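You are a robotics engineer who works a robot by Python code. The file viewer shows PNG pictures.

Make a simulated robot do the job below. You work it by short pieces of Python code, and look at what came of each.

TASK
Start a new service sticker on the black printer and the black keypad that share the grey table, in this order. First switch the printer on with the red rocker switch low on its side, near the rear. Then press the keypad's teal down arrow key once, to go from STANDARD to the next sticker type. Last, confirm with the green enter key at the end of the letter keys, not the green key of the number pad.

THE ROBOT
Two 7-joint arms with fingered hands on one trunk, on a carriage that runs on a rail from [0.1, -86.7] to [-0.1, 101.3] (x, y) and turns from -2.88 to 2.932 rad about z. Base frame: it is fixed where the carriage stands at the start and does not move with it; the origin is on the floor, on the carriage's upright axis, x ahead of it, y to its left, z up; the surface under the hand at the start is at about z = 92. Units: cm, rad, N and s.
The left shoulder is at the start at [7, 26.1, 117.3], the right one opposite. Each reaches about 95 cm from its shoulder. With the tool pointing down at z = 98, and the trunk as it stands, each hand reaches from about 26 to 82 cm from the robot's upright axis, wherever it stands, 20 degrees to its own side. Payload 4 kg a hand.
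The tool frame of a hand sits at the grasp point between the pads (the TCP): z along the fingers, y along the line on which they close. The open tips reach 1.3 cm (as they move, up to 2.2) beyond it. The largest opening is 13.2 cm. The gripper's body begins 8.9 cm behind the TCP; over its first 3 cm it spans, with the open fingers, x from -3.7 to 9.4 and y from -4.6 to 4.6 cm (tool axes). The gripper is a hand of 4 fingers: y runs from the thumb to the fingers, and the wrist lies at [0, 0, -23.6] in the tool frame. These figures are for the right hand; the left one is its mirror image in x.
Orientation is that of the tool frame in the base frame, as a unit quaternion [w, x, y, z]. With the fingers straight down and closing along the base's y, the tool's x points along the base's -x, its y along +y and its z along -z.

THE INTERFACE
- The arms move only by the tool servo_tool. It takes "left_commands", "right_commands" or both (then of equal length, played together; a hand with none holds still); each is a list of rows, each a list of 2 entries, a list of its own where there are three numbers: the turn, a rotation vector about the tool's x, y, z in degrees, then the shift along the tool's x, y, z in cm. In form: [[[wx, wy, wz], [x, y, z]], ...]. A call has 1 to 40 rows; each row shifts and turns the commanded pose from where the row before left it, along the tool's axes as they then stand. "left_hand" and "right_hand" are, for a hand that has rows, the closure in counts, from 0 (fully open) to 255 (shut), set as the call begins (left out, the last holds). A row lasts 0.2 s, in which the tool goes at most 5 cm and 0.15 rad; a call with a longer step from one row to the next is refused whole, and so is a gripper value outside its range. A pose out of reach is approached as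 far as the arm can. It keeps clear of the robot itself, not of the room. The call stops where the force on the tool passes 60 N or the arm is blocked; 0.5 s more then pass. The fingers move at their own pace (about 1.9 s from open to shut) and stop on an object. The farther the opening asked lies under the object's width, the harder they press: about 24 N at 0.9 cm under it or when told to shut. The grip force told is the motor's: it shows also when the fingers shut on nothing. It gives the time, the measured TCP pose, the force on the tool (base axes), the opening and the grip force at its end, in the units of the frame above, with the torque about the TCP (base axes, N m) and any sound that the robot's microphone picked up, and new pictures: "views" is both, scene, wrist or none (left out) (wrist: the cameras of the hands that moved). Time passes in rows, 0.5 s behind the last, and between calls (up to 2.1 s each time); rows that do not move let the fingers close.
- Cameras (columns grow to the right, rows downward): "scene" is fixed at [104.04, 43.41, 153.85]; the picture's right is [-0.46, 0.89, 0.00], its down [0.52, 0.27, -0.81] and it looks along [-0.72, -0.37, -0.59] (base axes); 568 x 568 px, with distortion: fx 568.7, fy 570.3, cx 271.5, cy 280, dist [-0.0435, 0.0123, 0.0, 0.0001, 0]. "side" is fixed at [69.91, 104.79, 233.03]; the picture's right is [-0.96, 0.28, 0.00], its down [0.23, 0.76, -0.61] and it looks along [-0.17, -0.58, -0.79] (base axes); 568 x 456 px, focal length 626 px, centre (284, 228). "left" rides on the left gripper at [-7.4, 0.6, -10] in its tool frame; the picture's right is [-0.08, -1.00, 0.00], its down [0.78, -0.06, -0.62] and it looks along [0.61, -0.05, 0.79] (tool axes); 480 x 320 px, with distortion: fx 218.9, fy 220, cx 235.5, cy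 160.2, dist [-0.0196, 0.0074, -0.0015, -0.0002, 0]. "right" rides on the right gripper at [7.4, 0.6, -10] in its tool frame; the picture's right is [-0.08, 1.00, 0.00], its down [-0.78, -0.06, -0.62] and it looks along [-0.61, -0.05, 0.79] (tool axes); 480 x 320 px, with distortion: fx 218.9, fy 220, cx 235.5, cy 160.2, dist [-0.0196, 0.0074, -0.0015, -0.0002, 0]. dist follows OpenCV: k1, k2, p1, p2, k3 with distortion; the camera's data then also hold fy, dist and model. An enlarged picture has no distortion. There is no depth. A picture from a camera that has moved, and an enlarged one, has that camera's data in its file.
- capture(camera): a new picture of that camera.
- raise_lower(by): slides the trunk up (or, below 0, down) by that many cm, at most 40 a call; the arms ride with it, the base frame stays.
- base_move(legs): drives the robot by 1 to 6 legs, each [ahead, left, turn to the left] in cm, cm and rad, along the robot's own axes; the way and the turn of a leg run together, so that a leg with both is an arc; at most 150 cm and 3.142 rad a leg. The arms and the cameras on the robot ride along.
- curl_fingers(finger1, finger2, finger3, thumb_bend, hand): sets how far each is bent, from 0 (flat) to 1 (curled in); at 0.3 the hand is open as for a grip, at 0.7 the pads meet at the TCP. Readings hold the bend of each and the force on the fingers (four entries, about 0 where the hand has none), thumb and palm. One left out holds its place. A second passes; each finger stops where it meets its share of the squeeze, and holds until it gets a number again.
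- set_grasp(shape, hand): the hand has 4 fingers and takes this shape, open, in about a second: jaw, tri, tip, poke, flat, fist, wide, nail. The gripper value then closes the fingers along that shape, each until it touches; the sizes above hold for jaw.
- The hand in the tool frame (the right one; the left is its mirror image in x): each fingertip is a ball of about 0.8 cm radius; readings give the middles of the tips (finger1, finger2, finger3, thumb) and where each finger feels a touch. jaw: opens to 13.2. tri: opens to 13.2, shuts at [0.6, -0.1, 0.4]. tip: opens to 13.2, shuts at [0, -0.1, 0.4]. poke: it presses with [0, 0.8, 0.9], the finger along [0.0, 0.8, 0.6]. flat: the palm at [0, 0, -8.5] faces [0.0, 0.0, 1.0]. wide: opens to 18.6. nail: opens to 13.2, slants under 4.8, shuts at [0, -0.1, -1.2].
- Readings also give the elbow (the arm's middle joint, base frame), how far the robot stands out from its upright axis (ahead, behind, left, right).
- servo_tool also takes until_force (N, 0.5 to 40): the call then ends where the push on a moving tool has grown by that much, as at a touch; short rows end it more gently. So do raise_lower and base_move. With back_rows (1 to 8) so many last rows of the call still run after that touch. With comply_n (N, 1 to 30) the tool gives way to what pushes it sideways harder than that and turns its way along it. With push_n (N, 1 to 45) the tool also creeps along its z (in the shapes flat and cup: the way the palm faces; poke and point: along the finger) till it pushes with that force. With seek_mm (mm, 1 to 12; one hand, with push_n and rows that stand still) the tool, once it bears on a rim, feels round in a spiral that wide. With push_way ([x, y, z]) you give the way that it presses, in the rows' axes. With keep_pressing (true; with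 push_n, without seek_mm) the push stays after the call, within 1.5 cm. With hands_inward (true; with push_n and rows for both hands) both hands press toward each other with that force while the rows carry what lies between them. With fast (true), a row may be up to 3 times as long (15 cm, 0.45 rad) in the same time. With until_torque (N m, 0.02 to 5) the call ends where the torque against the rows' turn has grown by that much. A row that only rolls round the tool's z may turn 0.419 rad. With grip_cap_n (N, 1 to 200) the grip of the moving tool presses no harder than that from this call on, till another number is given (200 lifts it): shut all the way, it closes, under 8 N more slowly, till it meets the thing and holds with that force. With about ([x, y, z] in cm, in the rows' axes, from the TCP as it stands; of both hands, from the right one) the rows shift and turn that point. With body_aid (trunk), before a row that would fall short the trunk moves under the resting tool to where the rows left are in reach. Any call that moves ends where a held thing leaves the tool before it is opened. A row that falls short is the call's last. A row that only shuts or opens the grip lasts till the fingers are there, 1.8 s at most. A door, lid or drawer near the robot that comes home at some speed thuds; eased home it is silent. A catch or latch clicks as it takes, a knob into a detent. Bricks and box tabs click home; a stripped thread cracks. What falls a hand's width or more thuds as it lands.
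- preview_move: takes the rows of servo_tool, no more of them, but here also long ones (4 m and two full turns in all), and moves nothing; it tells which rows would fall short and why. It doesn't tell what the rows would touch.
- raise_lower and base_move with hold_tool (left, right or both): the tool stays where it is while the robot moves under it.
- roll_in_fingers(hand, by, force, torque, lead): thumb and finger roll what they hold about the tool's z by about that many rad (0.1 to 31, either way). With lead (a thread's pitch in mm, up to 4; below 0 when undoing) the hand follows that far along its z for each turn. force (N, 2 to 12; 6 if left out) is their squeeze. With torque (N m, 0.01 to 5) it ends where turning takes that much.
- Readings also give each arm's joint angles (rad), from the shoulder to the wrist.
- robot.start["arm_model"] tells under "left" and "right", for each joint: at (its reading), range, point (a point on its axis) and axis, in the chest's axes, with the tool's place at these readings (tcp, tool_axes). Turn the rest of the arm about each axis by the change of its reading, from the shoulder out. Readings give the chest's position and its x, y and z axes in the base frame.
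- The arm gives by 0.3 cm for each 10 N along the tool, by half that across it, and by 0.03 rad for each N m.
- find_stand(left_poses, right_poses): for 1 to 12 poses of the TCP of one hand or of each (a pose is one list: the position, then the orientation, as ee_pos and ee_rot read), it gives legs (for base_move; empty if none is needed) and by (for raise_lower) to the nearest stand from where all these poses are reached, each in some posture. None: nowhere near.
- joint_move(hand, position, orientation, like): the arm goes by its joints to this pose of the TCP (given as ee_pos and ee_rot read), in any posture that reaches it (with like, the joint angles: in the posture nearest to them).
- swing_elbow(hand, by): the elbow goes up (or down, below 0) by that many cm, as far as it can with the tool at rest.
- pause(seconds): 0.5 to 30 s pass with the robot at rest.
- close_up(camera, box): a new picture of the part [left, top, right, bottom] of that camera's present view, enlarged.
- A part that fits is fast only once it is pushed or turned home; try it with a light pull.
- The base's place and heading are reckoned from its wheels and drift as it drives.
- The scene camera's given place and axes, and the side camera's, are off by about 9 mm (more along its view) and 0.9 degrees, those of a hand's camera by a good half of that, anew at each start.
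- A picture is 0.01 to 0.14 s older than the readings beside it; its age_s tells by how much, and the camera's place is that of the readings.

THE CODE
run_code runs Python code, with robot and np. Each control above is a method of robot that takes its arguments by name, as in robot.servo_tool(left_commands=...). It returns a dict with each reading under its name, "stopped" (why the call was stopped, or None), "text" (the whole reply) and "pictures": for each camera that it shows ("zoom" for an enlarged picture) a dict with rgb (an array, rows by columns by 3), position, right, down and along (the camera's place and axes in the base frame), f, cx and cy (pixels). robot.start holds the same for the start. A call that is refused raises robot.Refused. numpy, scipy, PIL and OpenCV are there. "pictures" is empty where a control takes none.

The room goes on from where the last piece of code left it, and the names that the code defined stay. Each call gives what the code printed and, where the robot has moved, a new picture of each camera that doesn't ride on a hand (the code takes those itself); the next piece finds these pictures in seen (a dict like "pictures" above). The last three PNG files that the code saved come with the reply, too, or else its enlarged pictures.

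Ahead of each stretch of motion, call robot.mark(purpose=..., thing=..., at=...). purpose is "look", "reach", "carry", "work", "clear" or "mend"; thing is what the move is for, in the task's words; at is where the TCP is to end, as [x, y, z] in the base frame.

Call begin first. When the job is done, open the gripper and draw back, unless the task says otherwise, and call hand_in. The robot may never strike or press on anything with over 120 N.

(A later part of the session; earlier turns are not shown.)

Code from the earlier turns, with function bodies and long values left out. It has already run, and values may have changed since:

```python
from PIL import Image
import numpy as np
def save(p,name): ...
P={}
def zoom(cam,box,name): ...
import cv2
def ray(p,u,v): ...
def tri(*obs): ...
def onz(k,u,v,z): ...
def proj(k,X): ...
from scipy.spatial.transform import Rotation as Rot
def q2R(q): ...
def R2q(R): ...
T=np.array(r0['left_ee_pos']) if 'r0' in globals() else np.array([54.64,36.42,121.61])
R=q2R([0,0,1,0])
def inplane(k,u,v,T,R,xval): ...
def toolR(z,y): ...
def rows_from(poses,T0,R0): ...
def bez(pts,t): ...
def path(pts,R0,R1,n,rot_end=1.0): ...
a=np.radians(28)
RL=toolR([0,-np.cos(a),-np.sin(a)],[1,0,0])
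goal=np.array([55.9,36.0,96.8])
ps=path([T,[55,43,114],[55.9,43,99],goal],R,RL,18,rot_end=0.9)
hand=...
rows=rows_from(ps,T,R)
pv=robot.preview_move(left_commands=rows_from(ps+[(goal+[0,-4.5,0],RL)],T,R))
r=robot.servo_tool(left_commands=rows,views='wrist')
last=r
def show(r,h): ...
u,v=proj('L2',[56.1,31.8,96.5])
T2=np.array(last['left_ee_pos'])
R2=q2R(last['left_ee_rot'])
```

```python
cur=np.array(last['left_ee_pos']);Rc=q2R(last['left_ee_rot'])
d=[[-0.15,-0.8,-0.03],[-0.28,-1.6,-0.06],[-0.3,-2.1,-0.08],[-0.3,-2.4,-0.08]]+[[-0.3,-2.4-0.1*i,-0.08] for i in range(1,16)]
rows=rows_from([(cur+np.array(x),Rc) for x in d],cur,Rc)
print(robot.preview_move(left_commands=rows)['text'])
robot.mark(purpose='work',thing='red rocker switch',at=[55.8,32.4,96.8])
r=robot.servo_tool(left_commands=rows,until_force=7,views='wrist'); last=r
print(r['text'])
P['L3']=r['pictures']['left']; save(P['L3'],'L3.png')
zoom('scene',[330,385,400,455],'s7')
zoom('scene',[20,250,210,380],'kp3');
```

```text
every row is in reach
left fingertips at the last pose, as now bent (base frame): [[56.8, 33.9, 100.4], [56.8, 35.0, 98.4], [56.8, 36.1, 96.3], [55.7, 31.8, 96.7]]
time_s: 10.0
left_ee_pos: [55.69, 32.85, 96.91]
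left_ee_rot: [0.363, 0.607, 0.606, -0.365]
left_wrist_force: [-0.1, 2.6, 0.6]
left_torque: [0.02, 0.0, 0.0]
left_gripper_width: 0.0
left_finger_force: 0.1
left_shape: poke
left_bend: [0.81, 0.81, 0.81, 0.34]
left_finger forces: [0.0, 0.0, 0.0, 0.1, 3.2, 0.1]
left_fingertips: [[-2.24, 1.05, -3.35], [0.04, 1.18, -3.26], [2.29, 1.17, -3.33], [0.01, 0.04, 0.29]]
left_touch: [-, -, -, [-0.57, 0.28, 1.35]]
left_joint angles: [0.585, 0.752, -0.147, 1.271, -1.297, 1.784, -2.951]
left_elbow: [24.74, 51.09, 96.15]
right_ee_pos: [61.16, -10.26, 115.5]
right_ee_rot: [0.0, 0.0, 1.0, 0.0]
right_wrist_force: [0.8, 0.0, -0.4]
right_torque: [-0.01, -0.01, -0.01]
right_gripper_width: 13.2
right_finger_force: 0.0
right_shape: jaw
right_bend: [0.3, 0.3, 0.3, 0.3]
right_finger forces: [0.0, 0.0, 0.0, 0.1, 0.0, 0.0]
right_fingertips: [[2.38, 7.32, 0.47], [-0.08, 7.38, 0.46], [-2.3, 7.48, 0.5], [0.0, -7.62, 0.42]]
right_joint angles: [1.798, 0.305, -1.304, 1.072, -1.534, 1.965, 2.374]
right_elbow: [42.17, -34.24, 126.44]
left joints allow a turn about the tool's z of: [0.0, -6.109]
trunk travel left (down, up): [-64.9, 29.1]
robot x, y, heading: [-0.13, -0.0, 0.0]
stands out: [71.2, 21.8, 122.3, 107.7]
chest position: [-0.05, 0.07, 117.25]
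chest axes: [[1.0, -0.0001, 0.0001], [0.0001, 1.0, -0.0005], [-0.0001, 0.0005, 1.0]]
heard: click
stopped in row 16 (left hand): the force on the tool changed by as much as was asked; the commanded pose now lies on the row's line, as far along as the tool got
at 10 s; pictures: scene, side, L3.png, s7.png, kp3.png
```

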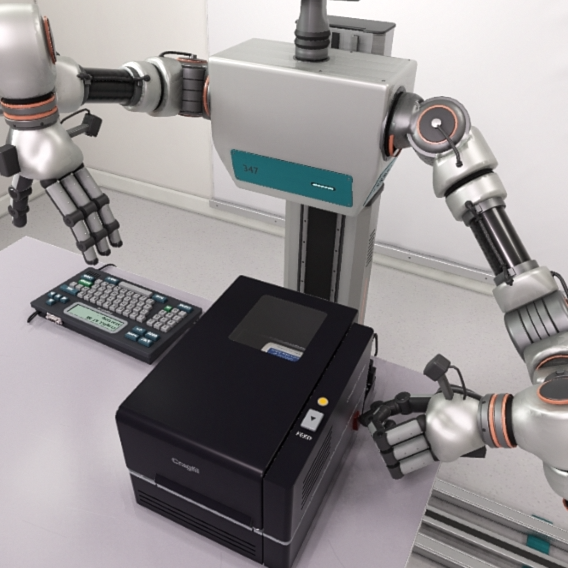

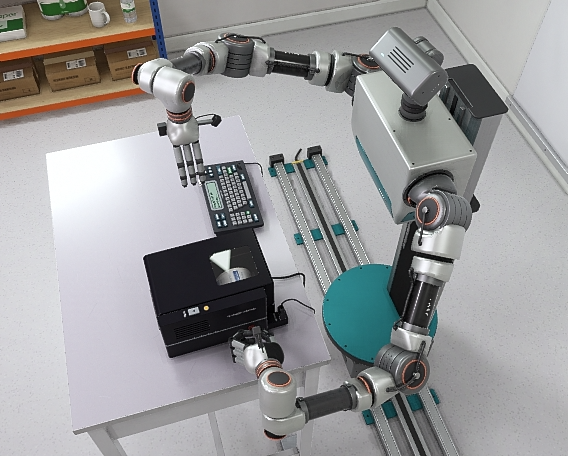

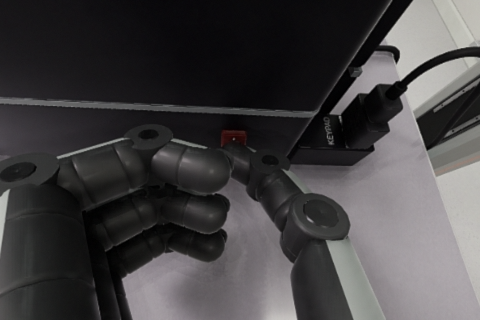

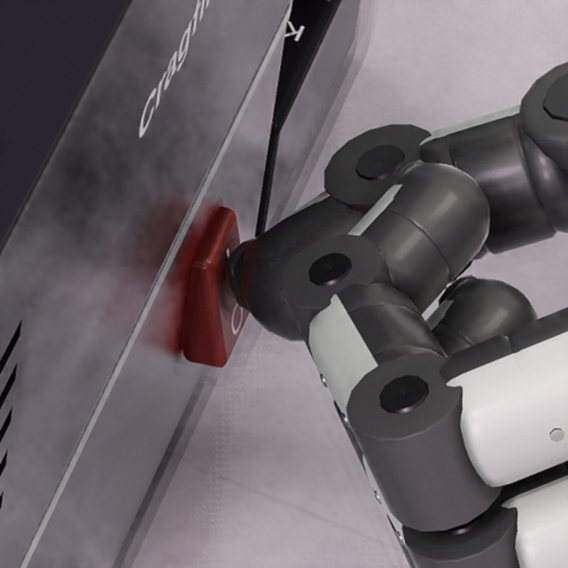

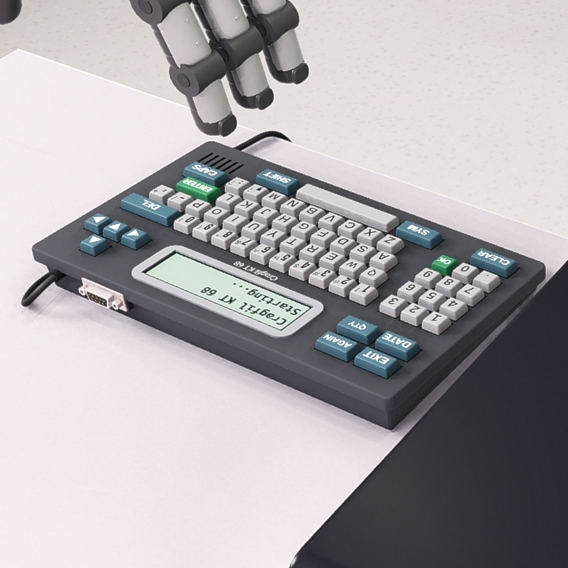

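```python
cur=np.array(last['left_ee_pos']);Rc=q2R(last['left_ee_rot'])
g=np.array([54.5,44,109])
ps=path([cur,cur+[0,7,0.5],g],Rc,Rc,8)
rows=rows_from(ps,cur,Rc)
pv=robot.preview_move(left_commands=rows)['text'];print(pv)
if pv.startswith('every row'):
    robot.mark(purpose='clear',thing='red rocker switch',at=[float(v) for v in g])
    r=robot.servo_tool(left_commands=rows); show(r,'left')
    robot.mark(purpose='reach',thing='teal down arrow key',at=[54.2,-23,101])
    r=robot.set_grasp(shape='poke',hand='right'); show(r,'right'); last=r
    r=robot.capture(camera='right'); P['R1']=r['pictures']['right']; save(P['R1'],'R1.png')
    zoom('scene',[330,385,400,455],'s8')
    zoom('scene',[20,250,210,380],'kp4');
```

```text
every row is in reach
left fingertips at the last pose, as now bent (base frame): [[55.6, 45.8, 112.5], [55.6, 46.9, 110.4], [55.6, 48.0, 108.4], [54.5, 43.7, 108.7]]
None
left_ee_pos: [54.35, 44.08, 108.97]
left_ee_rot: [0.364, 0.606, 0.606, -0.364]
left_wrist_force: [-0.1, 1.0, -0.5]
left_fingertips: [[-2.24, 1.05, -3.35], [0.04, 1.18, -3.26], [2.29, 1.17, -3.33], [0.05, -0.04, 0.47]]
left_joint angles: [0.876, 0.967, -0.284, 1.044, -1.107, 1.977, -2.967]
left_elbow: [25.59, 56.23, 105.53]
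chest position: [-0.0, -0.0, 117.38]
None
right_ee_pos: [61.17, -10.3, 115.49]
right_ee_rot: [0.0, 0.0, 1.0, 0.0]
right_wrist_force: [0.1, -0.5, 0.6]
right_fingertips: [[2.26, 0.95, -3.04], [0.08, 1.04, -3.09], [-2.3, 0.89, -2.98], [-0.03, 0.56, 0.29]]
right_joint angles: [1.796, 0.305, -1.306, 1.073, -1.534, 1.965, 2.374]
right_elbow: [41.95, -34.78, 126.24]
chest position: [0.04, -0.0, 117.38]
at 14 s; pictures: scene, side, R1.png, s8.png, kp4.png
```

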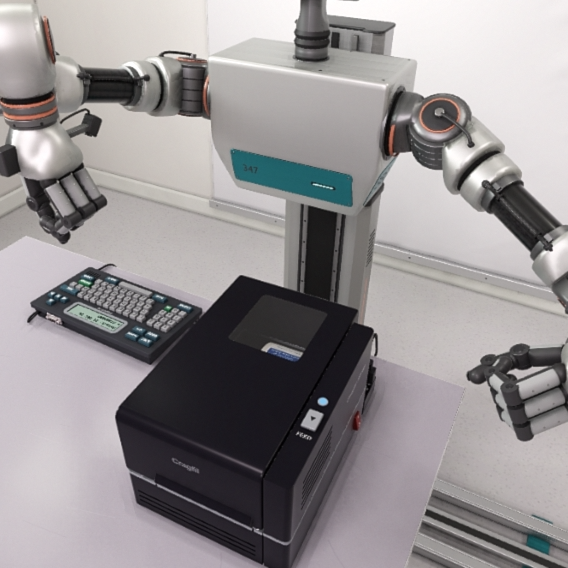

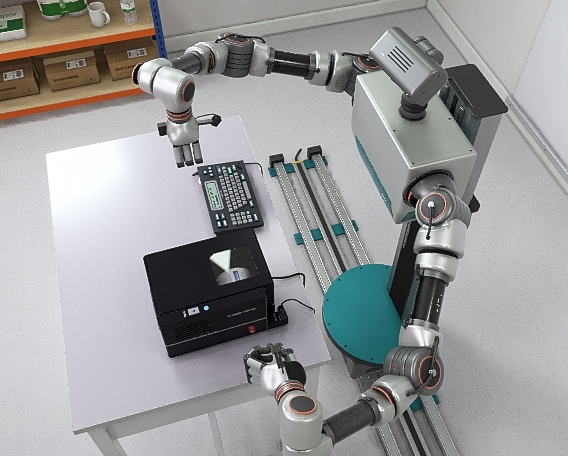

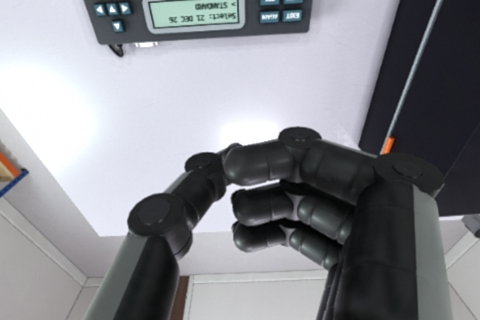

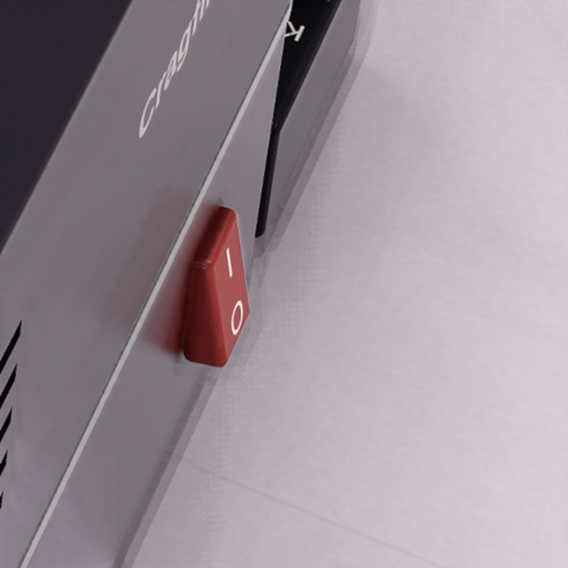

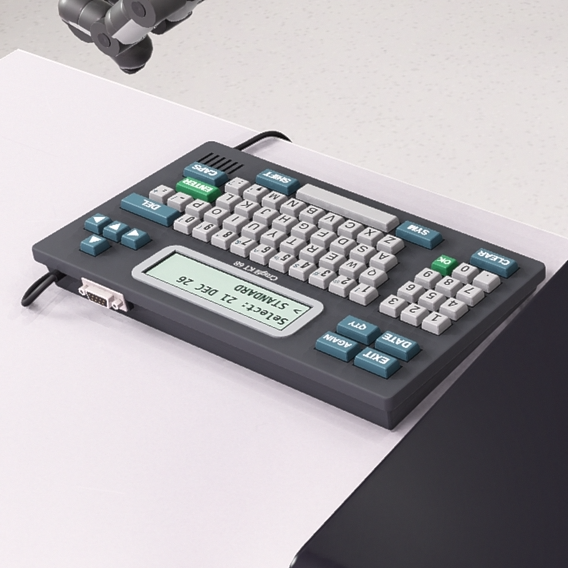

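```python
print('down',tri(('a1',163,254),('a3',161,165)))
print('right',tri(('a1',125,237),('a3',152,130)))
print('left',tri(('a1',208,268),('a3',172,200)))
print('del',tri(('a1',248,202),('a3',251,150)))
print('enter',tri(('a1',360,157),('a3',352,155)))
print('caps',tri(('a1',376,121),('a3',401,127)))
print('shift',tri(('kp',276,178),('a3',489,220)))
print('exit',tri(('kp',378,358),('kp2',236,339)))
print('again',tri(('kp',338,343),('kp2',226,306)))
print('date',tri(('kp',398,342),('kp2',263,334)))
print('disp corners',tri(('kp',143,272),('kp2',177,152)),tri(('kp',283,333),('kp2',207,268)),tri(('kp',311,305),('kp2',246,261)),tri(('kp',175,252),('kp2',214,147)))
zoom('right',[185,115,275,175],'n1')
zoom('scene',[35,200,95,260],'n2');
zoom('side',[190,150,280,240],'kp5');
```

```text
down (array([ 55.19, -20.93,  97.44]), [0.08, 0.08])
right (array([ 55.14, -22.21,  97.5 ]), [0.02, 0.02])
left (array([ 55.19, -19.48,  97.52]), [0.12, 0.12])
del (array([ 52.53, -20.94,  97.19]), [0.05, 0.05])
enter (array([ 49.73, -20.08,  97.  ]), [0.03, 0.03])
caps (array([ 48.05, -21.15,  96.61]), [0.06, 0.06])
shift (array([ 46.42, -17.25,  96.26]), [0.11, 0.11])
exit (array([56.97, -1.54, 97.05]), [0.28, 0.28])
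again (array([57.  , -4.07, 97.1 ]), [0.22, 0.22])
date (array([55.3 , -1.63, 96.77]), [0.26, 0.26])
disp corners (array([ 57.24, -16.95,  97.16]), [0.13, 0.13]) (array([57.44, -7.37, 96.87]), [0.12, 0.12]) (array([55.01, -7.46, 96.77]), [0.24, 0.24]) (array([ 54.85, -17.01,  96.81]), [0.13, 0.13])
at 14 s; pictures: n1.png, n2.png, kp5.png
```

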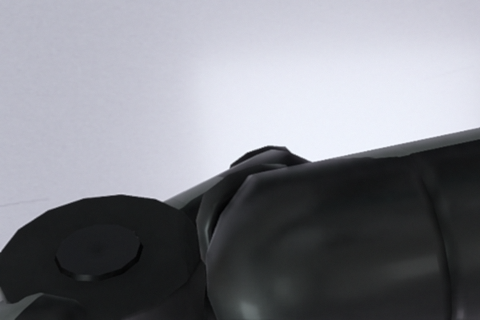

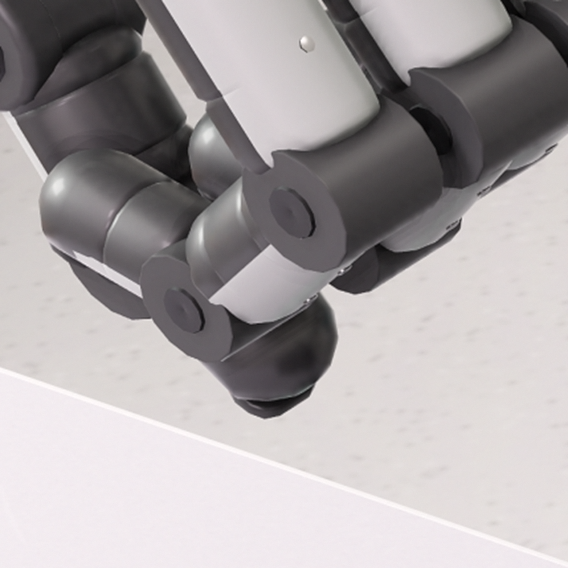

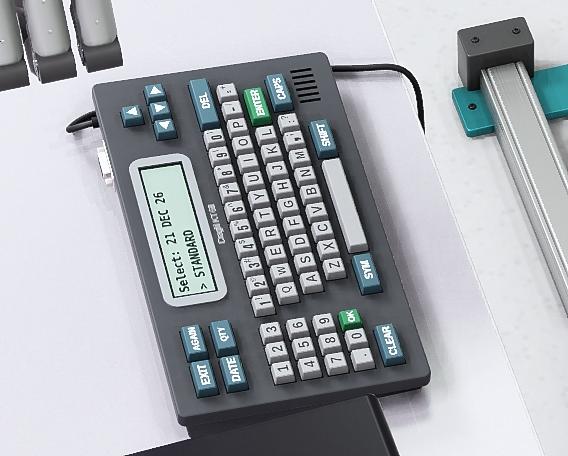

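```python
cur=np.array(last['right_ee_pos']);Rc=q2R(last['right_ee_rot'])
s=np.radians(7)
nk=np.array([-np.sin(s),0,np.cos(s)])
RD=toolR(-nk,[0.017,1,0])
g=np.array([53.6,-23.4,101.8])
ps=path([cur,[54,-23,112],g],Rc,RD,10)
rows=rows_from(ps,cur,Rc)
pv=robot.preview_move(left_commands=None,right_commands=rows)['text'] if False else robot.preview_move(right_commands=rows)['text'];print(pv)
if pv.startswith('every row'):
    robot.mark(purpose='reach',thing='teal down arrow key',at=[float(v) for v in g])
    r=robot.servo_tool(right_commands=rows,views='wrist'); show(r,'right'); last=r
    P['R2']=r['pictures']['right']; save(P['R2'],'R2.png')
    zoom('scene',[35,245,115,325],'b1')
    zoom('right',[165,55,300,175],'b2');
```

```text
every row is in reach
right fingertips at the last pose, as now bent (base frame): [[50.9, -22.4, 104.4], [53.2, -22.3, 104.8], [55.5, -22.4, 104.9], [53.6, -22.8, 101.4]]
None
right_ee_pos: [53.45, -23.26, 101.83]
right_ee_rot: [0.059, 0.007, 0.998, -0.001]
right_wrist_force: [0.2, -0.6, 0.8]
right_fingertips: [[2.3, 1.11, -3.32], [0.02, 1.08, -3.36], [-2.3, 1.06, -3.23], [0.04, 0.03, 0.33]]
right_joint angles: [1.768, 0.838, -1.602, 1.766, -1.515, 1.59, 2.513]
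right_elbow: [33.73, -51.7, 122.61]
chest position: [0.04, -0.0, 117.34]
at 16 s; pictures: scene, side, R2.png, b1.png, b2.png
```

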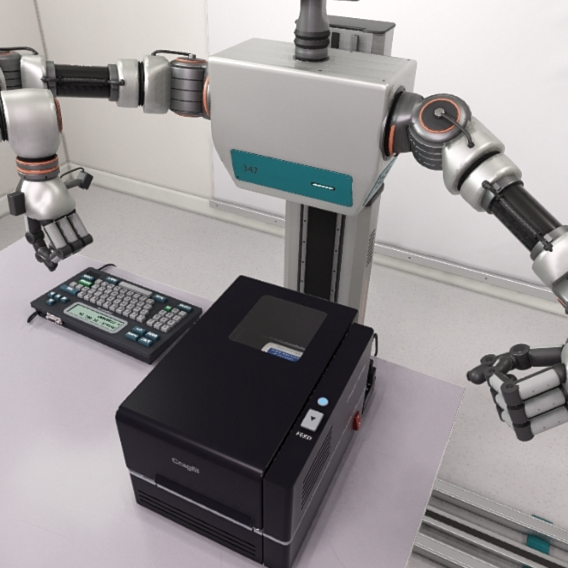

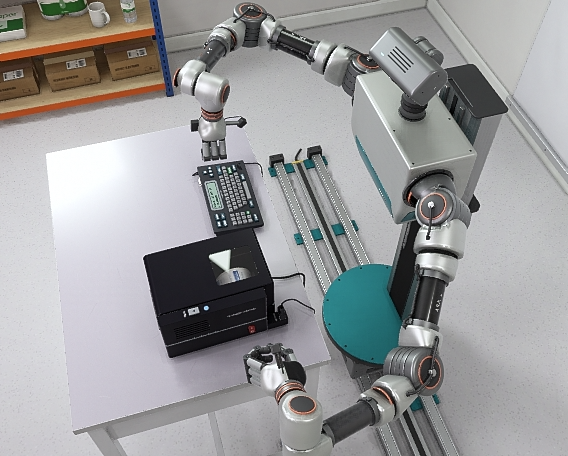

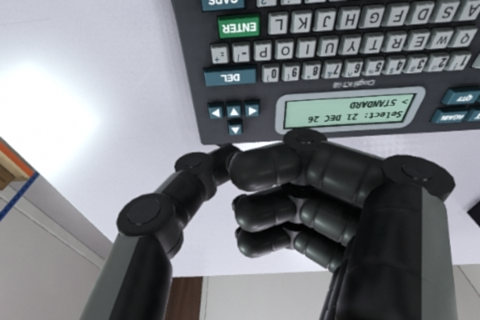

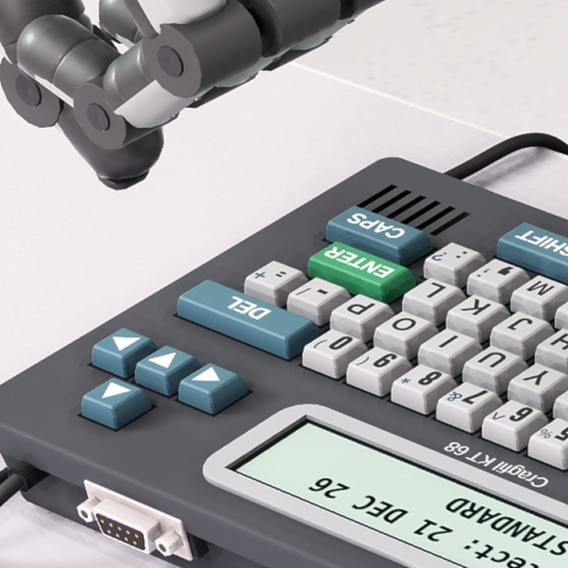

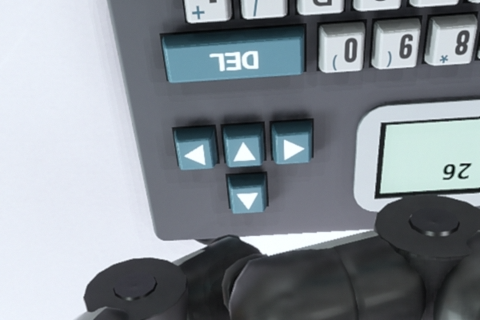

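```python
def blob(k,u,v,rad=22,th=0.8):
    im=P[k]['rgb'].astype(float); g=im[:,:,0]
    u0,v0=int(u),int(v); sub=g[v0-rad:v0+rad+1,u0-rad:u0+rad+1]
    m=(sub>th*g[v0-2:v0+3,u0-2:u0+3].max()).astype(np.uint8)
    n,lab=cv2.connectedComponents(m); ys,xs=np.nonzero(lab==lab[rad,rad]); return (k,round(xs.mean()+u0-rad,1),round(ys.mean()+v0-rad,1))
obs={'down':[blob('b1',163,360),blob('a2',159,43),blob('b2',244,153),blob('a3',161,165)],
'right':[blob('b1',125,343),blob('a2',100,43),blob('b2',196,155),blob('a3',152,130)],
'left':[blob('b1',206,375),blob('a2',213,37),blob('b2',291,150),blob('a3',172,200)],
'up':[blob('b1',114,390),blob('a2',179,119),blob('b2',247,199)]}
for k,o in obs.items(): print(k,o,'\n hand-hand',tri(o[1],o[2]),'scene-hand',tri(o[0],o[2]))
print('nail',tri(('b1',123,183),('b2',229,237)))
T3=np.array(last['right_ee_pos']);R3=q2R(last['right_ee_rot'])
for nm,t in [('thumb',[0,.03,.33]),('nail',[0,0.15,1.35]),('nail+x',[0.5,0.15,1.35]),('nail-x',[-0.5,0.15,1.35])]:
    X=T3+R3@np.array(t);print(nm,X.round(2),proj('b1',X),proj('b2',X))
zoom('scene',[35,250,70,285],'b3')
zoom('right',[205,130,250,160],'b4')
zoom('right',[195,0,300,70],'b5');
```

```text
down [('b1', np.float64(163.2), np.float64(359.6)), ('a2', np.float64(157.6), np.float64(43.3)), ('b2', np.float64(243.6), np.float64(153.9)), ('a3', np.float64(160.1), np.float64(164.4))] 
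 hand-hand (array([ 54.33, -23.47,  96.08]), [0.02, 0.02]) scene-hand (array([ 54.03, -23.15,  96.03]), [0.43, 0.43])
right [('b1', np.float64(123.6), np.float64(341.5)), ('a2', np.float64(101.5), np.float64(43.7)), ('b2', np.float64(197.0), np.float64(154.9)), ('a3', np.float64(152.9), np.float64(130.8))] 
 hand-hand (array([ 54.23, -24.83,  96.07]), [0.02, 0.02]) scene-hand (array([ 53.92, -24.5 ,  96.05]), [0.43, 0.43])
left [('b1', np.float64(207.1), np.float64(375.4)), ('a2', np.float64(212.2), np.float64(36.8)), ('b2', np.float64(290.4), np.float64(149.0)), ('a3', np.float64(171.6), np.float64(197.7))] 
 hand-hand (array([ 54.31, -22.09,  96.07]), [0.02, 0.02]) scene-hand (array([ 54.02, -21.79,  96.  ]), [0.43, 0.43])
up [('b1', np.float64(114.1), np.float64(389.7)), ('a2', np.float64(179.7), np.float64(116.9)), ('b2', np.float64(247.3), np.float64(198.6))] 
 hand-hand (array([ 55.85, -23.5 ,  96.22]), [0.02, 0.02]) scene-hand (array([ 55.53, -23.18,  96.18]), [0.43, 0.43])
nail (array([ 53.34, -23.52, 100.63]), [0.31, 0.31])
thumb [ 53.49 -23.23 101.5 ] [105.5 154.2] [252.2 257.3]
nail [ 53.61 -23.11 100.49] [115.4 194. ] [257.1 231. ]
nail+x [ 53.11 -23.11 100.43] [132.  185.2] [255.5 212.5]
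nail-x [ 54.11 -23.12 100.55] [ 98.8 202.9] [258.5 248.8]
at 16 s; pictures: b3.png, b4.png, b5.png
```

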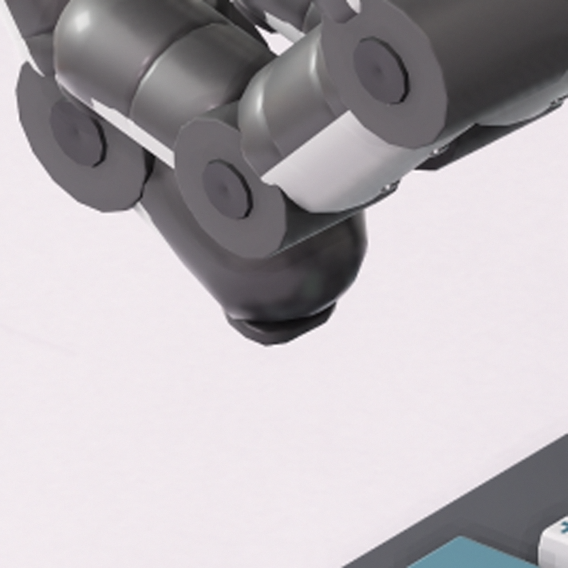

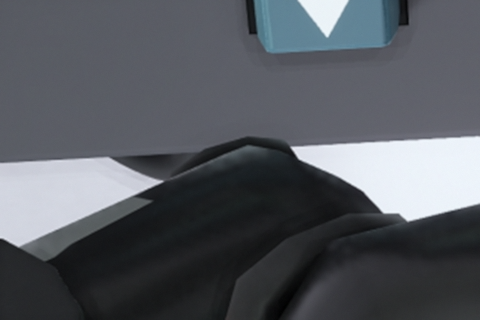

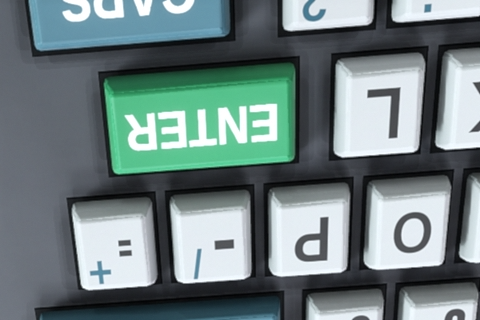

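```python
from PIL import ImageDraw
def up(k,name,box=None,gain=1.0,gamma=0.5):
    im=(255*np.clip((P[k]['rgb']/255.)**gamma*gain,0,1)).astype(np.uint8); Image.fromarray(im).save(name)
zoom('right',[205,135,310,205],'b6'); up('b6','b6.png')
zoom('right',[215,180,320,260],'b7'); up('b7','b7.png')
up('b4','b4g.png')
tips=np.array(last['right_fingertips'])
for nm,t in zip(['f1','f2','f3','th'],tips):
    X=T3+R3@t; print(nm,proj('b6',X),proj('b7',X),proj('b4',X),proj('b3',X), 'r px b6',0.8*P['b6']['f']/((X-P['b6']['position'])@P['b6']['along']))
```

```text
f1 [257.2 100.8] [214.6 -91.1] [601.8 287.6] [433.6 -86.1] r px b6 95.48970465462807
f2 [256.1 288.7] [213.5  72.9] [599.1 727.1] [268.2 -10.4] r px b6 82.00839258917999
f3 [254.7 419.1] [212.4 186.7] [ 595.9 1032.1] [96.2 84.6] r px b6 70.85616113705363
th [146.1  72.9] [ 117.6 -115.4] [341.8 222.3] [245.8 267.5] r px b6 62.98738391285154
at 16 s; pictures: b6.png, b7.png, b4g.png
```

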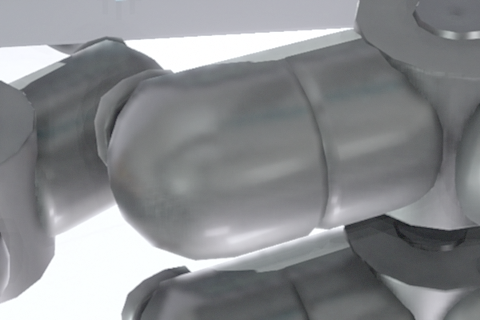

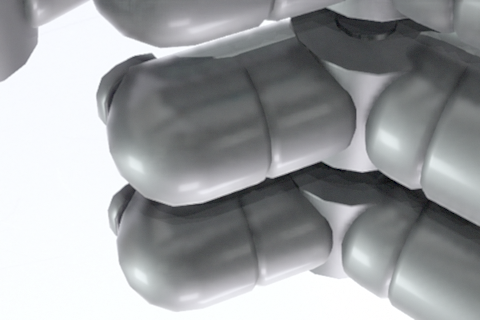

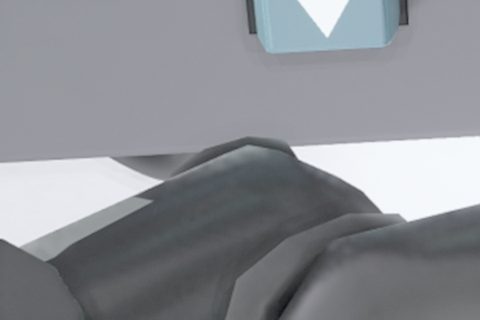

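```python
from scipy.optimize import least_squares
camof={'a1':'S','b1':'S','b3':'S','n2':'S','h3':'S','s4':'S','s1':'S','s7':'S','kp':'S','a3':'D','kp2':'D','kp5':'D','s3':'D','s6':'D','a2':'R','b2':'R','b4':'R','b5':'R','b6':'R','b7':'R','R0':'R','R2':'R','R1':'R','s2':'L','s5':'L','L2':'L'}
def cproj(k,X,dl):
    p=P[k];C=np.column_stack([p['right'],p['down'],p['along']])
    v=C.T@(np.array(X)-p['position']); v=Rot.from_rotvec(dl[3:]).as_matrix()@(v-dl[:3])
    x,y=v[0]/v[2],v[1]/v[2]
    if 'dist' in p:
        k1,k2,p1,p2,k3=p['dist'];r2=x*x+y*y;s=1+k1*r2+k2*r2*r2
        x,y=x*s+2*p1*x*y+p2*(r2+2*x*x),y*s+p1*(r2+2*y*y)+2*p2*x*y
    return np.array([p['f']*x+p['cx'],p.get('fy',p['f'])*y+p['cy']]),v[2]
free={k:list(o) for k,o in obs.items()}
free['enter']=[('b1',361,263),('b5',201,127),('a3',352,155)]
free['del']=[('b1',248,308),('b2',234,62),('a3',251,150)]
free['d1']=[('kp',143,272),('kp2',177,152),('b2',380,194)]
free['d4']=[('kp',175,252),('kp2',214,147),('b2',385,125)]
free['r1']=[('s4',138,280),('s5',221,131),('s2',217,112),('s3',247,203)]
free['r2']=[('s4',154,243),('s5',291,134),('s2',213,152),('s3',325,184)]
free['r3']=[('s4',110,338),('s5',216,180),('s3',248,241)]
known=[]
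for t,o in zip(tips,[('b6',204,164),('b7',181,132),('b7',181,248),('b4',265,306)]): known.append((T3+R3@t,o,0.09))
known.append((T3+R3@tips[3],('b3',293,246),0.12))
known.append((np.array([61.17,-10.3,115.49])+q2R([0,0,1,0])@np.array([0,.56,.29]),('n2',277,335),0.15))
known.append((np.array([54.67,36.69,121.34]),('h3',203,393),0.15))
known.append((T2+R2@np.array([0,.04,.29]),('s4',308,347),0.15))
def BA(free,known,verbose=True):
    names=list(free);cams=['S','D','R','L']
    pics=sorted({tuple(np.round(P[o[0]]['position'],2)) for v in free.values() for o in v if camof[o[0]] in 'RL'})
    x0=np.concatenate([np.zeros(24)]+[tri(*free[n])[0] for n in names]+[np.zeros(3*len(pics))])
    def res(x):
        dl={c:x[6*i:6*i+6] for i,c in enumerate(cams)};out=[]
        for c in cams:
            k=1 if c in 'SD' else .6
            out+=list(dl[c][:3]/(np.array([.5,.5,.8])*k))+list(dl[c][3:]/(np.radians(.55)*k))
        e=x[24+3*len(names):].reshape(-1,3); out+=list(e.ravel()/0.07)
        for i,n in enumerate(names):
            X=x[24+3*i:27+3*i]
            for k,u,v in free[n]:
                Xe=X+(e[pics.index(tuple(np.round(P[k]['position'],2)))] if camof[k] in 'RL' else 0)
                q,z=cproj(k,Xe,dl[camof[k]]); out+=list((q-[u,v])*z/P[k]['f']/(0.05 if camof[k]!='D' else 0.08))
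        for X,(k,u,v),sg in known:
            q,z=cproj(k,X,dl[camof[k]]); out+=list((q-[u,v])*z/P[k]['f']/sg)
        return np.array(out)
    s=least_squares(res,x0);cov=np.linalg.inv(s.jac.T@s.jac);sd=np.sqrt(np.diag(cov))
    D={c:s.x[6*i:6*i+6] for i,c in enumerate(cams)};Xs={n:s.x[24+3*i:27+3*i] for i,n in enumerate(names)}
    if verbose:
        print('cost',2*s.cost,len(s.fun)-len(s.x))
        for c in cams: print(c,D[c][:3].round(2),np.degrees(D[c][3:]).round(2))
        for i,n in enumerate(names): print(n,Xs[n].round(2),sd[24+3*i:27+3*i].round(2))
        print('known res',s.fun[-2*len(known):].reshape(-1,2).round(1).tolist())
    return D,Xs
D,Xs=BA(free,known)
for t in [[0,.25,1.35],[.55,.25,1.35],[-.55,.25,1.35],[0,.1,1.3]]:
    X=T3+R3@np.array(t);print(t,cproj('b3',X,D['S'])[0].round(),cproj('b4',X,D['R'])[0].round())
print('key in tool frame',R3.T@(Xs['down']-T3))
```

```text
cost 39.00064645605144 59
S [-0.32  0.09 -1.19] [-0.02 -0.15  0.5 ]
D [ 0.07 -0.31  0.61] [-0.1  -0.16  0.1 ]
R [ 0.45 -0.5   0.5 ] [-0.04  0.2   0.14]
L [ 0.04 -0.44  0.49] [ 0.3  -0.06 -0.16]
down [ 54.24 -23.09  95.57] [0.1  0.09 0.11]
right [ 54.15 -24.45  95.57] [0.1  0.09 0.11]
left [ 54.21 -21.72  95.56] [0.1  0.09 0.1 ]
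up [ 55.76 -23.13  95.68] [0.1  0.09 0.1 ]
enter [ 48.61 -22.19  95.13] [0.11 0.09 0.12]
del [ 51.55 -23.05  95.38] [0.1  0.09 0.11]
d1 [ 56.31 -19.02  95.28] [0.1  0.09 0.1 ]
d4 [ 53.96 -18.96  95.08] [0.1  0.09 0.1 ]
r1 [56.43 31.69 96.76] [0.15 0.11 0.23]
r2 [55.08 31.59 96.63] [0.16 0.12 0.24]
r3 [56.45 31.23 94.49] [0.15 0.12 0.25]
known res [[0.7, 0.0], [-0.2, -0.3], [0.3, -1.0], [0.0, 0.6], [0.1, -0.8], [-0.8, -0.2], [-2.1, -0.8], [0.3, -1.1]]
[0, 0.25, 1.35] [318. 325.] [310. 206.]
[0.55, 0.25, 1.35] [356. 305.] [301. 124.]
[-0.55, 0.25, 1.35] [279. 345.] [318. 285.]
[0, 0.1, 1.3] [307. 317.] [283. 213.]
key in tool frame [-0.04232846  0.19045909  6.31017099]
at 16 s; pictures: none, as the robot has not moved
```

```python
g=T3+R3@np.array([0,0,4.1])
robot.mark(purpose='reach',thing='teal down arrow key',at=[float(v) for v in g])
r=robot.servo_tool(right_commands=[[[0,0,0],[0,0,z]] for z in (1.2,1.4,1.0,0.5)],views='wrist'); show(r,'right'); last=r
P['R3']=r['pictures']['right']; save(P['R3'],'R3.png')
zoom('scene',[35,275,85,325],'c1')
zoom('right',[195,110,270,160],'c2');up('c2','c2.png',gamma=0.7)
camof.update(c1='S',c2='R',R3='R')
T4=np.array(last['right_ee_pos']);R4=q2R(last['right_ee_rot'])
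print('key in tool frame',R4.T@(Xs['down']-T4))
print('down pred',cproj('c1',Xs['down'],D['S'])[0],cproj('c2',Xs['down'],D['R'])[0])
```

```text
None
right_ee_pos: [53.9, -23.31, 97.51]
right_ee_rot: [0.062, 0.008, 0.998, 0.0]
right_wrist_force: [0.3, -0.4, -0.6]
right_fingertips: [[2.3, 1.11, -3.32], [0.02, 1.08, -3.36], [-2.3, 1.06, -3.23], [0.04, 0.03, 0.33]]
right_joint angles: [1.698, 0.84, -1.625, 1.775, -1.58, 1.52, 2.52]
right_elbow: [33.86, -51.53, 120.37]
chest position: [0.05, -0.02, 117.34]
key in tool frame [-0.09161565  0.22548224  1.96813645]
down pred [260.8869929  236.74088056] [240.22831774 217.61530702]
at 17 s; pictures: scene, side, R3.png, c1.png, c2.png
```

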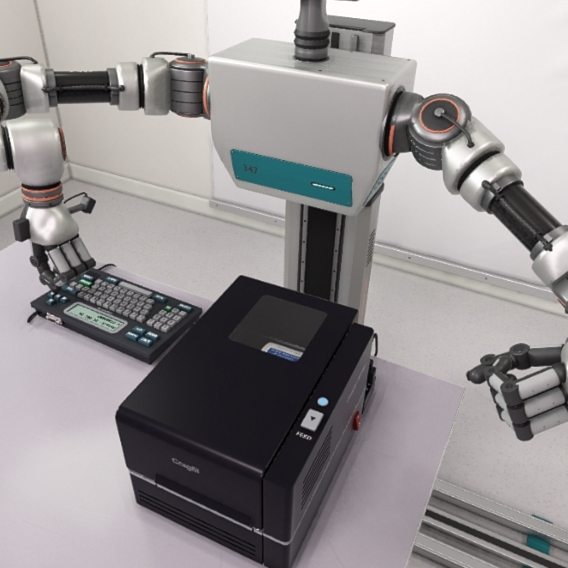

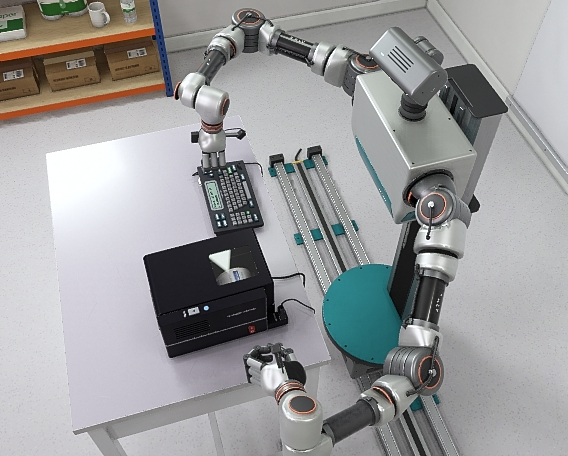

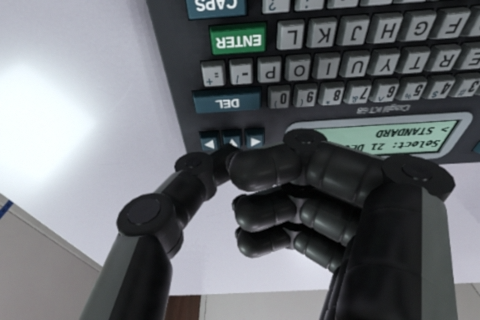

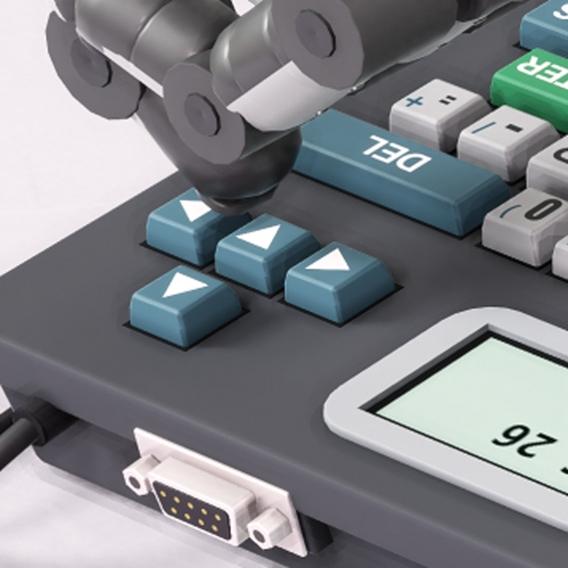

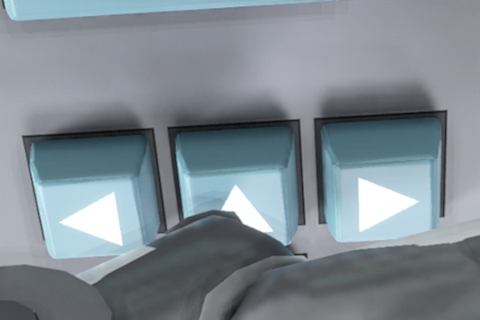

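```python
rows=[[[0,0,0],[-0.04,0.08,0.2]]]+[[[0,0,0],[0,0,0.15]]]*9+[[[0,0,0],[0,0,-1.2]],[[0,0,0],[0,0,-1.0]]]
robot.mark(purpose='work',thing='teal down arrow key',at=[float(v) for v in T4+R4@np.array([0,0.08,0.9])])
r=robot.servo_tool(right_commands=rows,until_force=3.5,back_rows=2,views='wrist'); last=r
print(r['text'])
P['R4']=r['pictures']['right']; save(P['R4'],'R4.png')
p=zoom('scene',[20,250,210,380],'kp6'); 
p=zoom('right',[260,90,480,180],'disp'); Image.fromarray(p['rgb'][::-1,::-1]).save('disp.png')
```

```text
time_s: 20.3
left_ee_pos: [54.44, 44.08, 108.95]
left_ee_rot: [0.364, 0.606, 0.606, -0.364]
left_wrist_force: [0.3, 0.3, -0.4]
left_torque: [0.01, 0.01, -0.01]
left_gripper_width: 0.0
left_finger_force: 0.0
left_shape: poke
left_bend: [0.81, 0.81, 0.81, 0.34]
left_finger forces: [0.1, 0.1, 0.1, 0.0, 0.0, 0.0]
left_fingertips: [[-2.24, 1.05, -3.35], [0.04, 1.18, -3.26], [2.29, 1.17, -3.33], [0.05, -0.04, 0.47]]
left_joint angles: [0.876, 0.967, -0.284, 1.044, -1.107, 1.979, -2.967]
left_elbow: [25.57, 56.1, 105.6]
right_ee_pos: [54.02, -23.27, 98.64]
right_ee_rot: [0.064, 0.008, 0.998, 0.0]
right_wrist_force: [-0.2, -0.1, -0.2]
right_torque: [0.0, 0.02, 0.01]
right_gripper_width: 0.02
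right_finger_force: 0.1
right_shape: poke
right_bend: [0.81, 0.81, 0.81, 0.34]
right_finger forces: [0.1, 0.0, 0.0, 0.0, 0.1, 0.0]
right_fingertips: [[2.3, 1.11, -3.32], [0.02, 1.08, -3.36], [-2.3, 1.06, -3.23], [-0.01, 0.04, 0.37]]
right_joint angles: [1.712, 0.838, -1.609, 1.768, -1.566, 1.543, 2.517]
right_elbow: [34.06, -51.67, 121.01]
right joints allow a turn about the tool's z of: [0.349, -5.411]
a touch in row 8; it went on from row 11
trunk travel left (down, up): [-65.0, 29.0]
robot x, y, heading: [-0.13, -0.0, 0.0]
stands out: [61.6, 21.8, 122.3, 107.7]
chest position: [0.05, 0.01, 117.33]
chest axes: [[1.0, 0.0, -0.0001], [0.0, 1.0, -0.0001], [0.0001, 0.0001, 1.0]]
heard: click
at 20 s; pictures: scene, side, R4.png, kp6.png, disp.png
```

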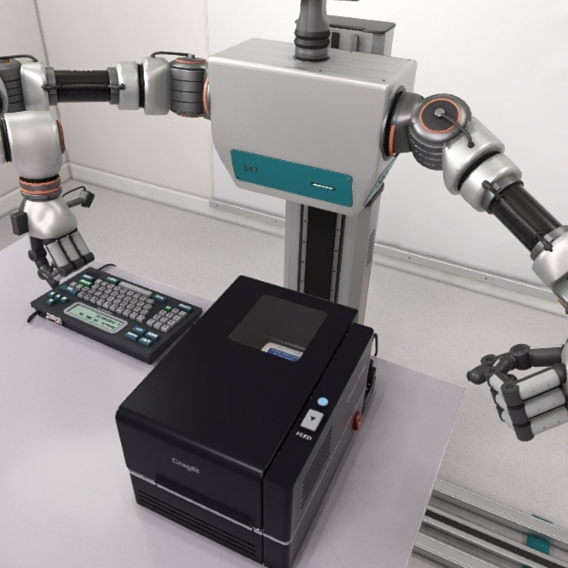

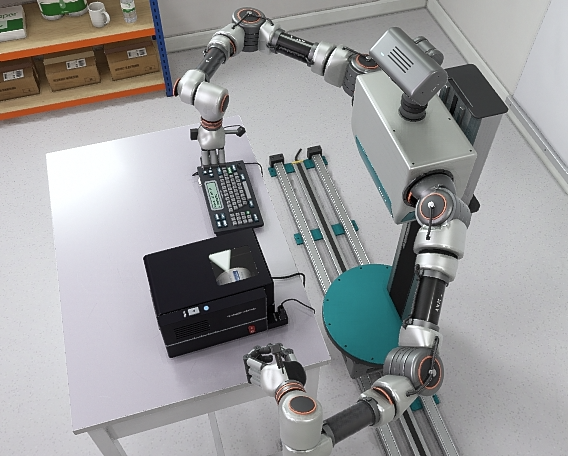

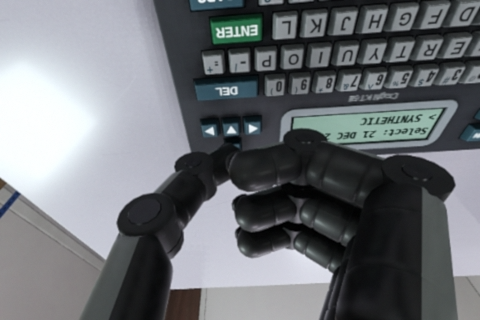

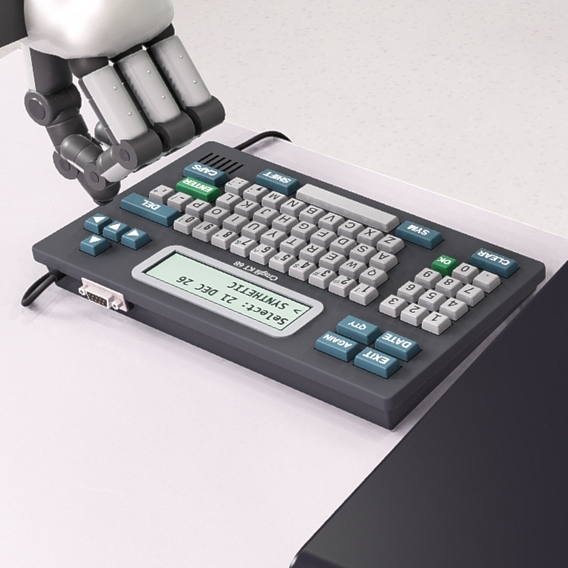

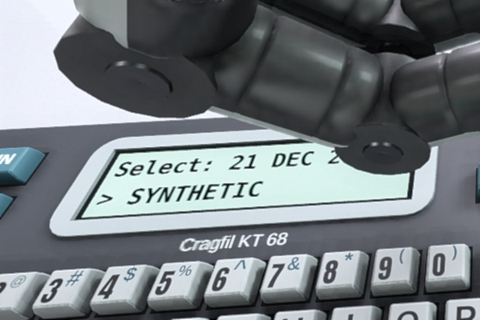

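```python
cur=np.array(last['right_ee_pos']);Rc=q2R(last['right_ee_rot'])
RE=RD@Rot.from_euler('z',-65,degrees=True).as_matrix()
g=Xs['enter']-RE@np.array([0,0.15,1.35+1.1])
ps=path([cur,(cur+g)/2+[0,0,1.2],g],Rc,RE,10)
rows=rows_from(ps,cur,Rc);print(g,max(np.linalg.norm(x[0]) for x in rows))
pv=robot.preview_move(right_commands=rows)['text'];print(pv)
if pv.startswith('every row'):
    robot.mark(purpose='reach',thing='green enter key',at=[float(v) for v in g])
    r=robot.servo_tool(right_commands=rows,views='wrist'); show(r,'right'); last=r
    P['R5']=r['pictures']['right']; save(P['R5'],'R5.png')
    zoom('scene',[58,255,108,305],'e1')
    zoom('right',[185,100,290,170],'e2');up('e2','e2.png',gamma=0.7)
    camof.update(e1='S',e2='R',R5='R')
    T5=np.array(last['right_ee_pos']);R5=q2R(last['right_ee_rot'])
    print('key in tool frame',R5.T@(Xs['enter']-T5))
    print('enter pred',cproj('e1',Xs['enter'],D['S'])[0],cproj('e2',Xs['enter'],D['R'])[0])
```

```text
[ 48.4404942  -22.25123566  97.58140618] 8.053687424807215
every row is in reach
right fingertips at the last pose, as now bent (base frame): [[46.0, -23.8, 100.8], [47.0, -21.7, 101.0], [48.0, -19.6, 101.1], [48.4, -22.2, 97.4]]
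None
right_ee_pos: [48.36, -22.12, 97.87]
right_ee_rot: [0.052, -0.529, 0.847, -0.033]
right_wrist_force: [-0.1, 0.1, -0.3]
right_fingertips: [[2.3, 1.11, -3.32], [0.02, 1.08, -3.36], [-2.3, 1.06, -3.23], [-0.01, 0.04, 0.37]]
right_joint angles: [1.71, 0.881, -1.604, 1.962, -1.569, 1.546, 1.534]
right_elbow: [32.97, -52.99, 120.45]
chest position: [-0.03, 0.05, 116.92]
key in tool frame [0.0974915  0.05579819 2.74621677]
enter pred [311.93652663 306.18367306] [201.89042904 178.10534477]
at 23 s; pictures: scene, side, R5.png, e1.png, e2.png
```

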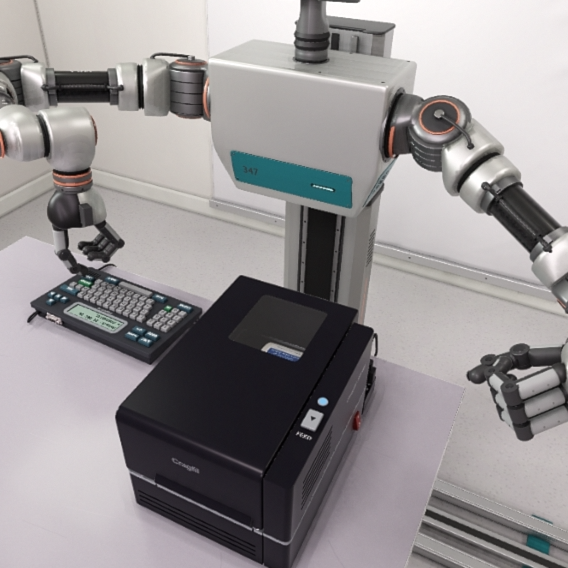

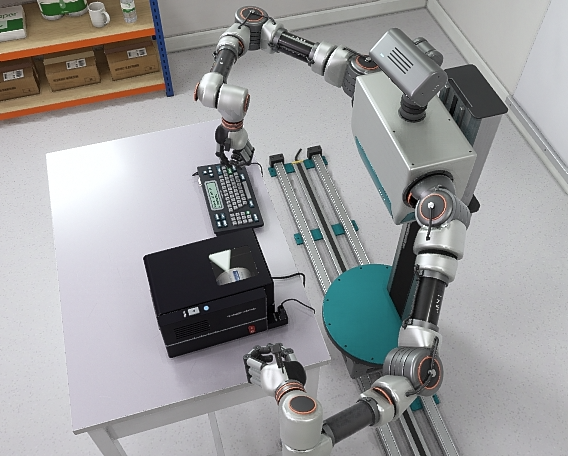

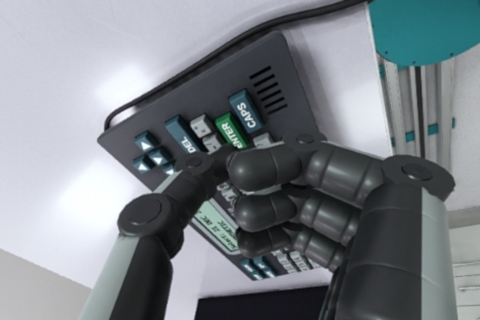

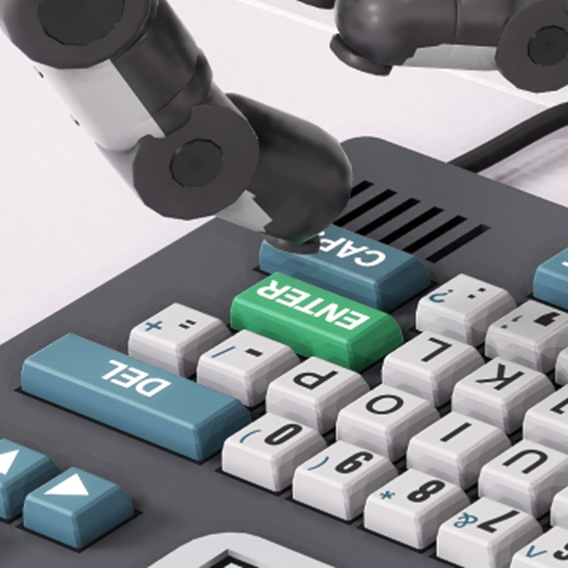

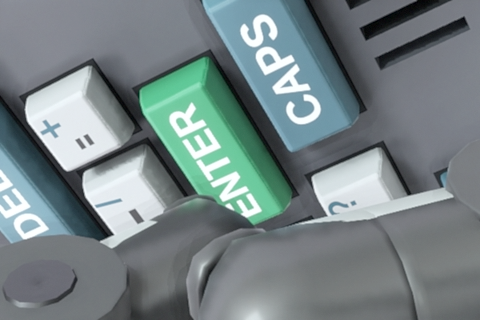

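```python
def tri_cal(obs):
    X0=tri(*obs)[0]
    f=lambda X: np.concatenate([(cproj(k,X,D[camof[k]])[0]-[u,v])*cproj(k,X,D[camof[k]])[1]/P[k]['f'] for k,u,v in obs])
    s=least_squares(f,X0);return s.x,s.fun.round(2)
k,rk=tri_cal([('e1',312,305),('e2',212,163)]);print(R5.T@(k-T5),rk)
b,rb=tri_cal([('e1',302,183),('e2',2*265*0+205,268)]);print('ball approx',R5.T@(b-T5),rb)
for t in [[0,.15,1.35],[.55,.15,1.35],[-.55,.15,1.35],[0,.04,.37]]:
    X=T5+R5@np.array(t);print(t,cproj('e1',X,D['S'])[0].round(),cproj('e2',X,D['R'])[0].round())
im=Image.fromarray(P['e1']['rgb']).copy();dr=ImageDraw.Draw(im)
im2=Image.fromarray(P['e2']['rgb']).copy();dr2=ImageDraw.Draw(im2)
for z,c in [(1.35,'yellow'),(2.65,'red')]:
    for d_,kk,cc in [(dr,'e1','S'),(dr2,'e2','R')]:
        d_.line([tuple(cproj(kk,T5+R5@np.array([x,.15,z]),D[cc])[0]) for x in(-.55,.55)],fill=c,width=2)
im.save('e1o.png');im2.save('e2o.png')
```

```text
[0.28786753 0.16573896 2.84148947] [ 0.04 -0.01 -0.05 -0.01]
ball approx [0.17279208 0.14941176 0.59651495] [ 0.01 -0.   -0.01 -0.  ]
[0, 0.15, 1.35] [311. 230.] [207. 243.]
[0.55, 0.15, 1.35] [298. 215.] [203. 207.]
[-0.55, 0.15, 1.35] [325. 245.] [211. 276.]
[0, 0.04, 0.37] [298. 177.] [196. 291.]
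at 23 s; pictures: e1o.png, e2o.png
```

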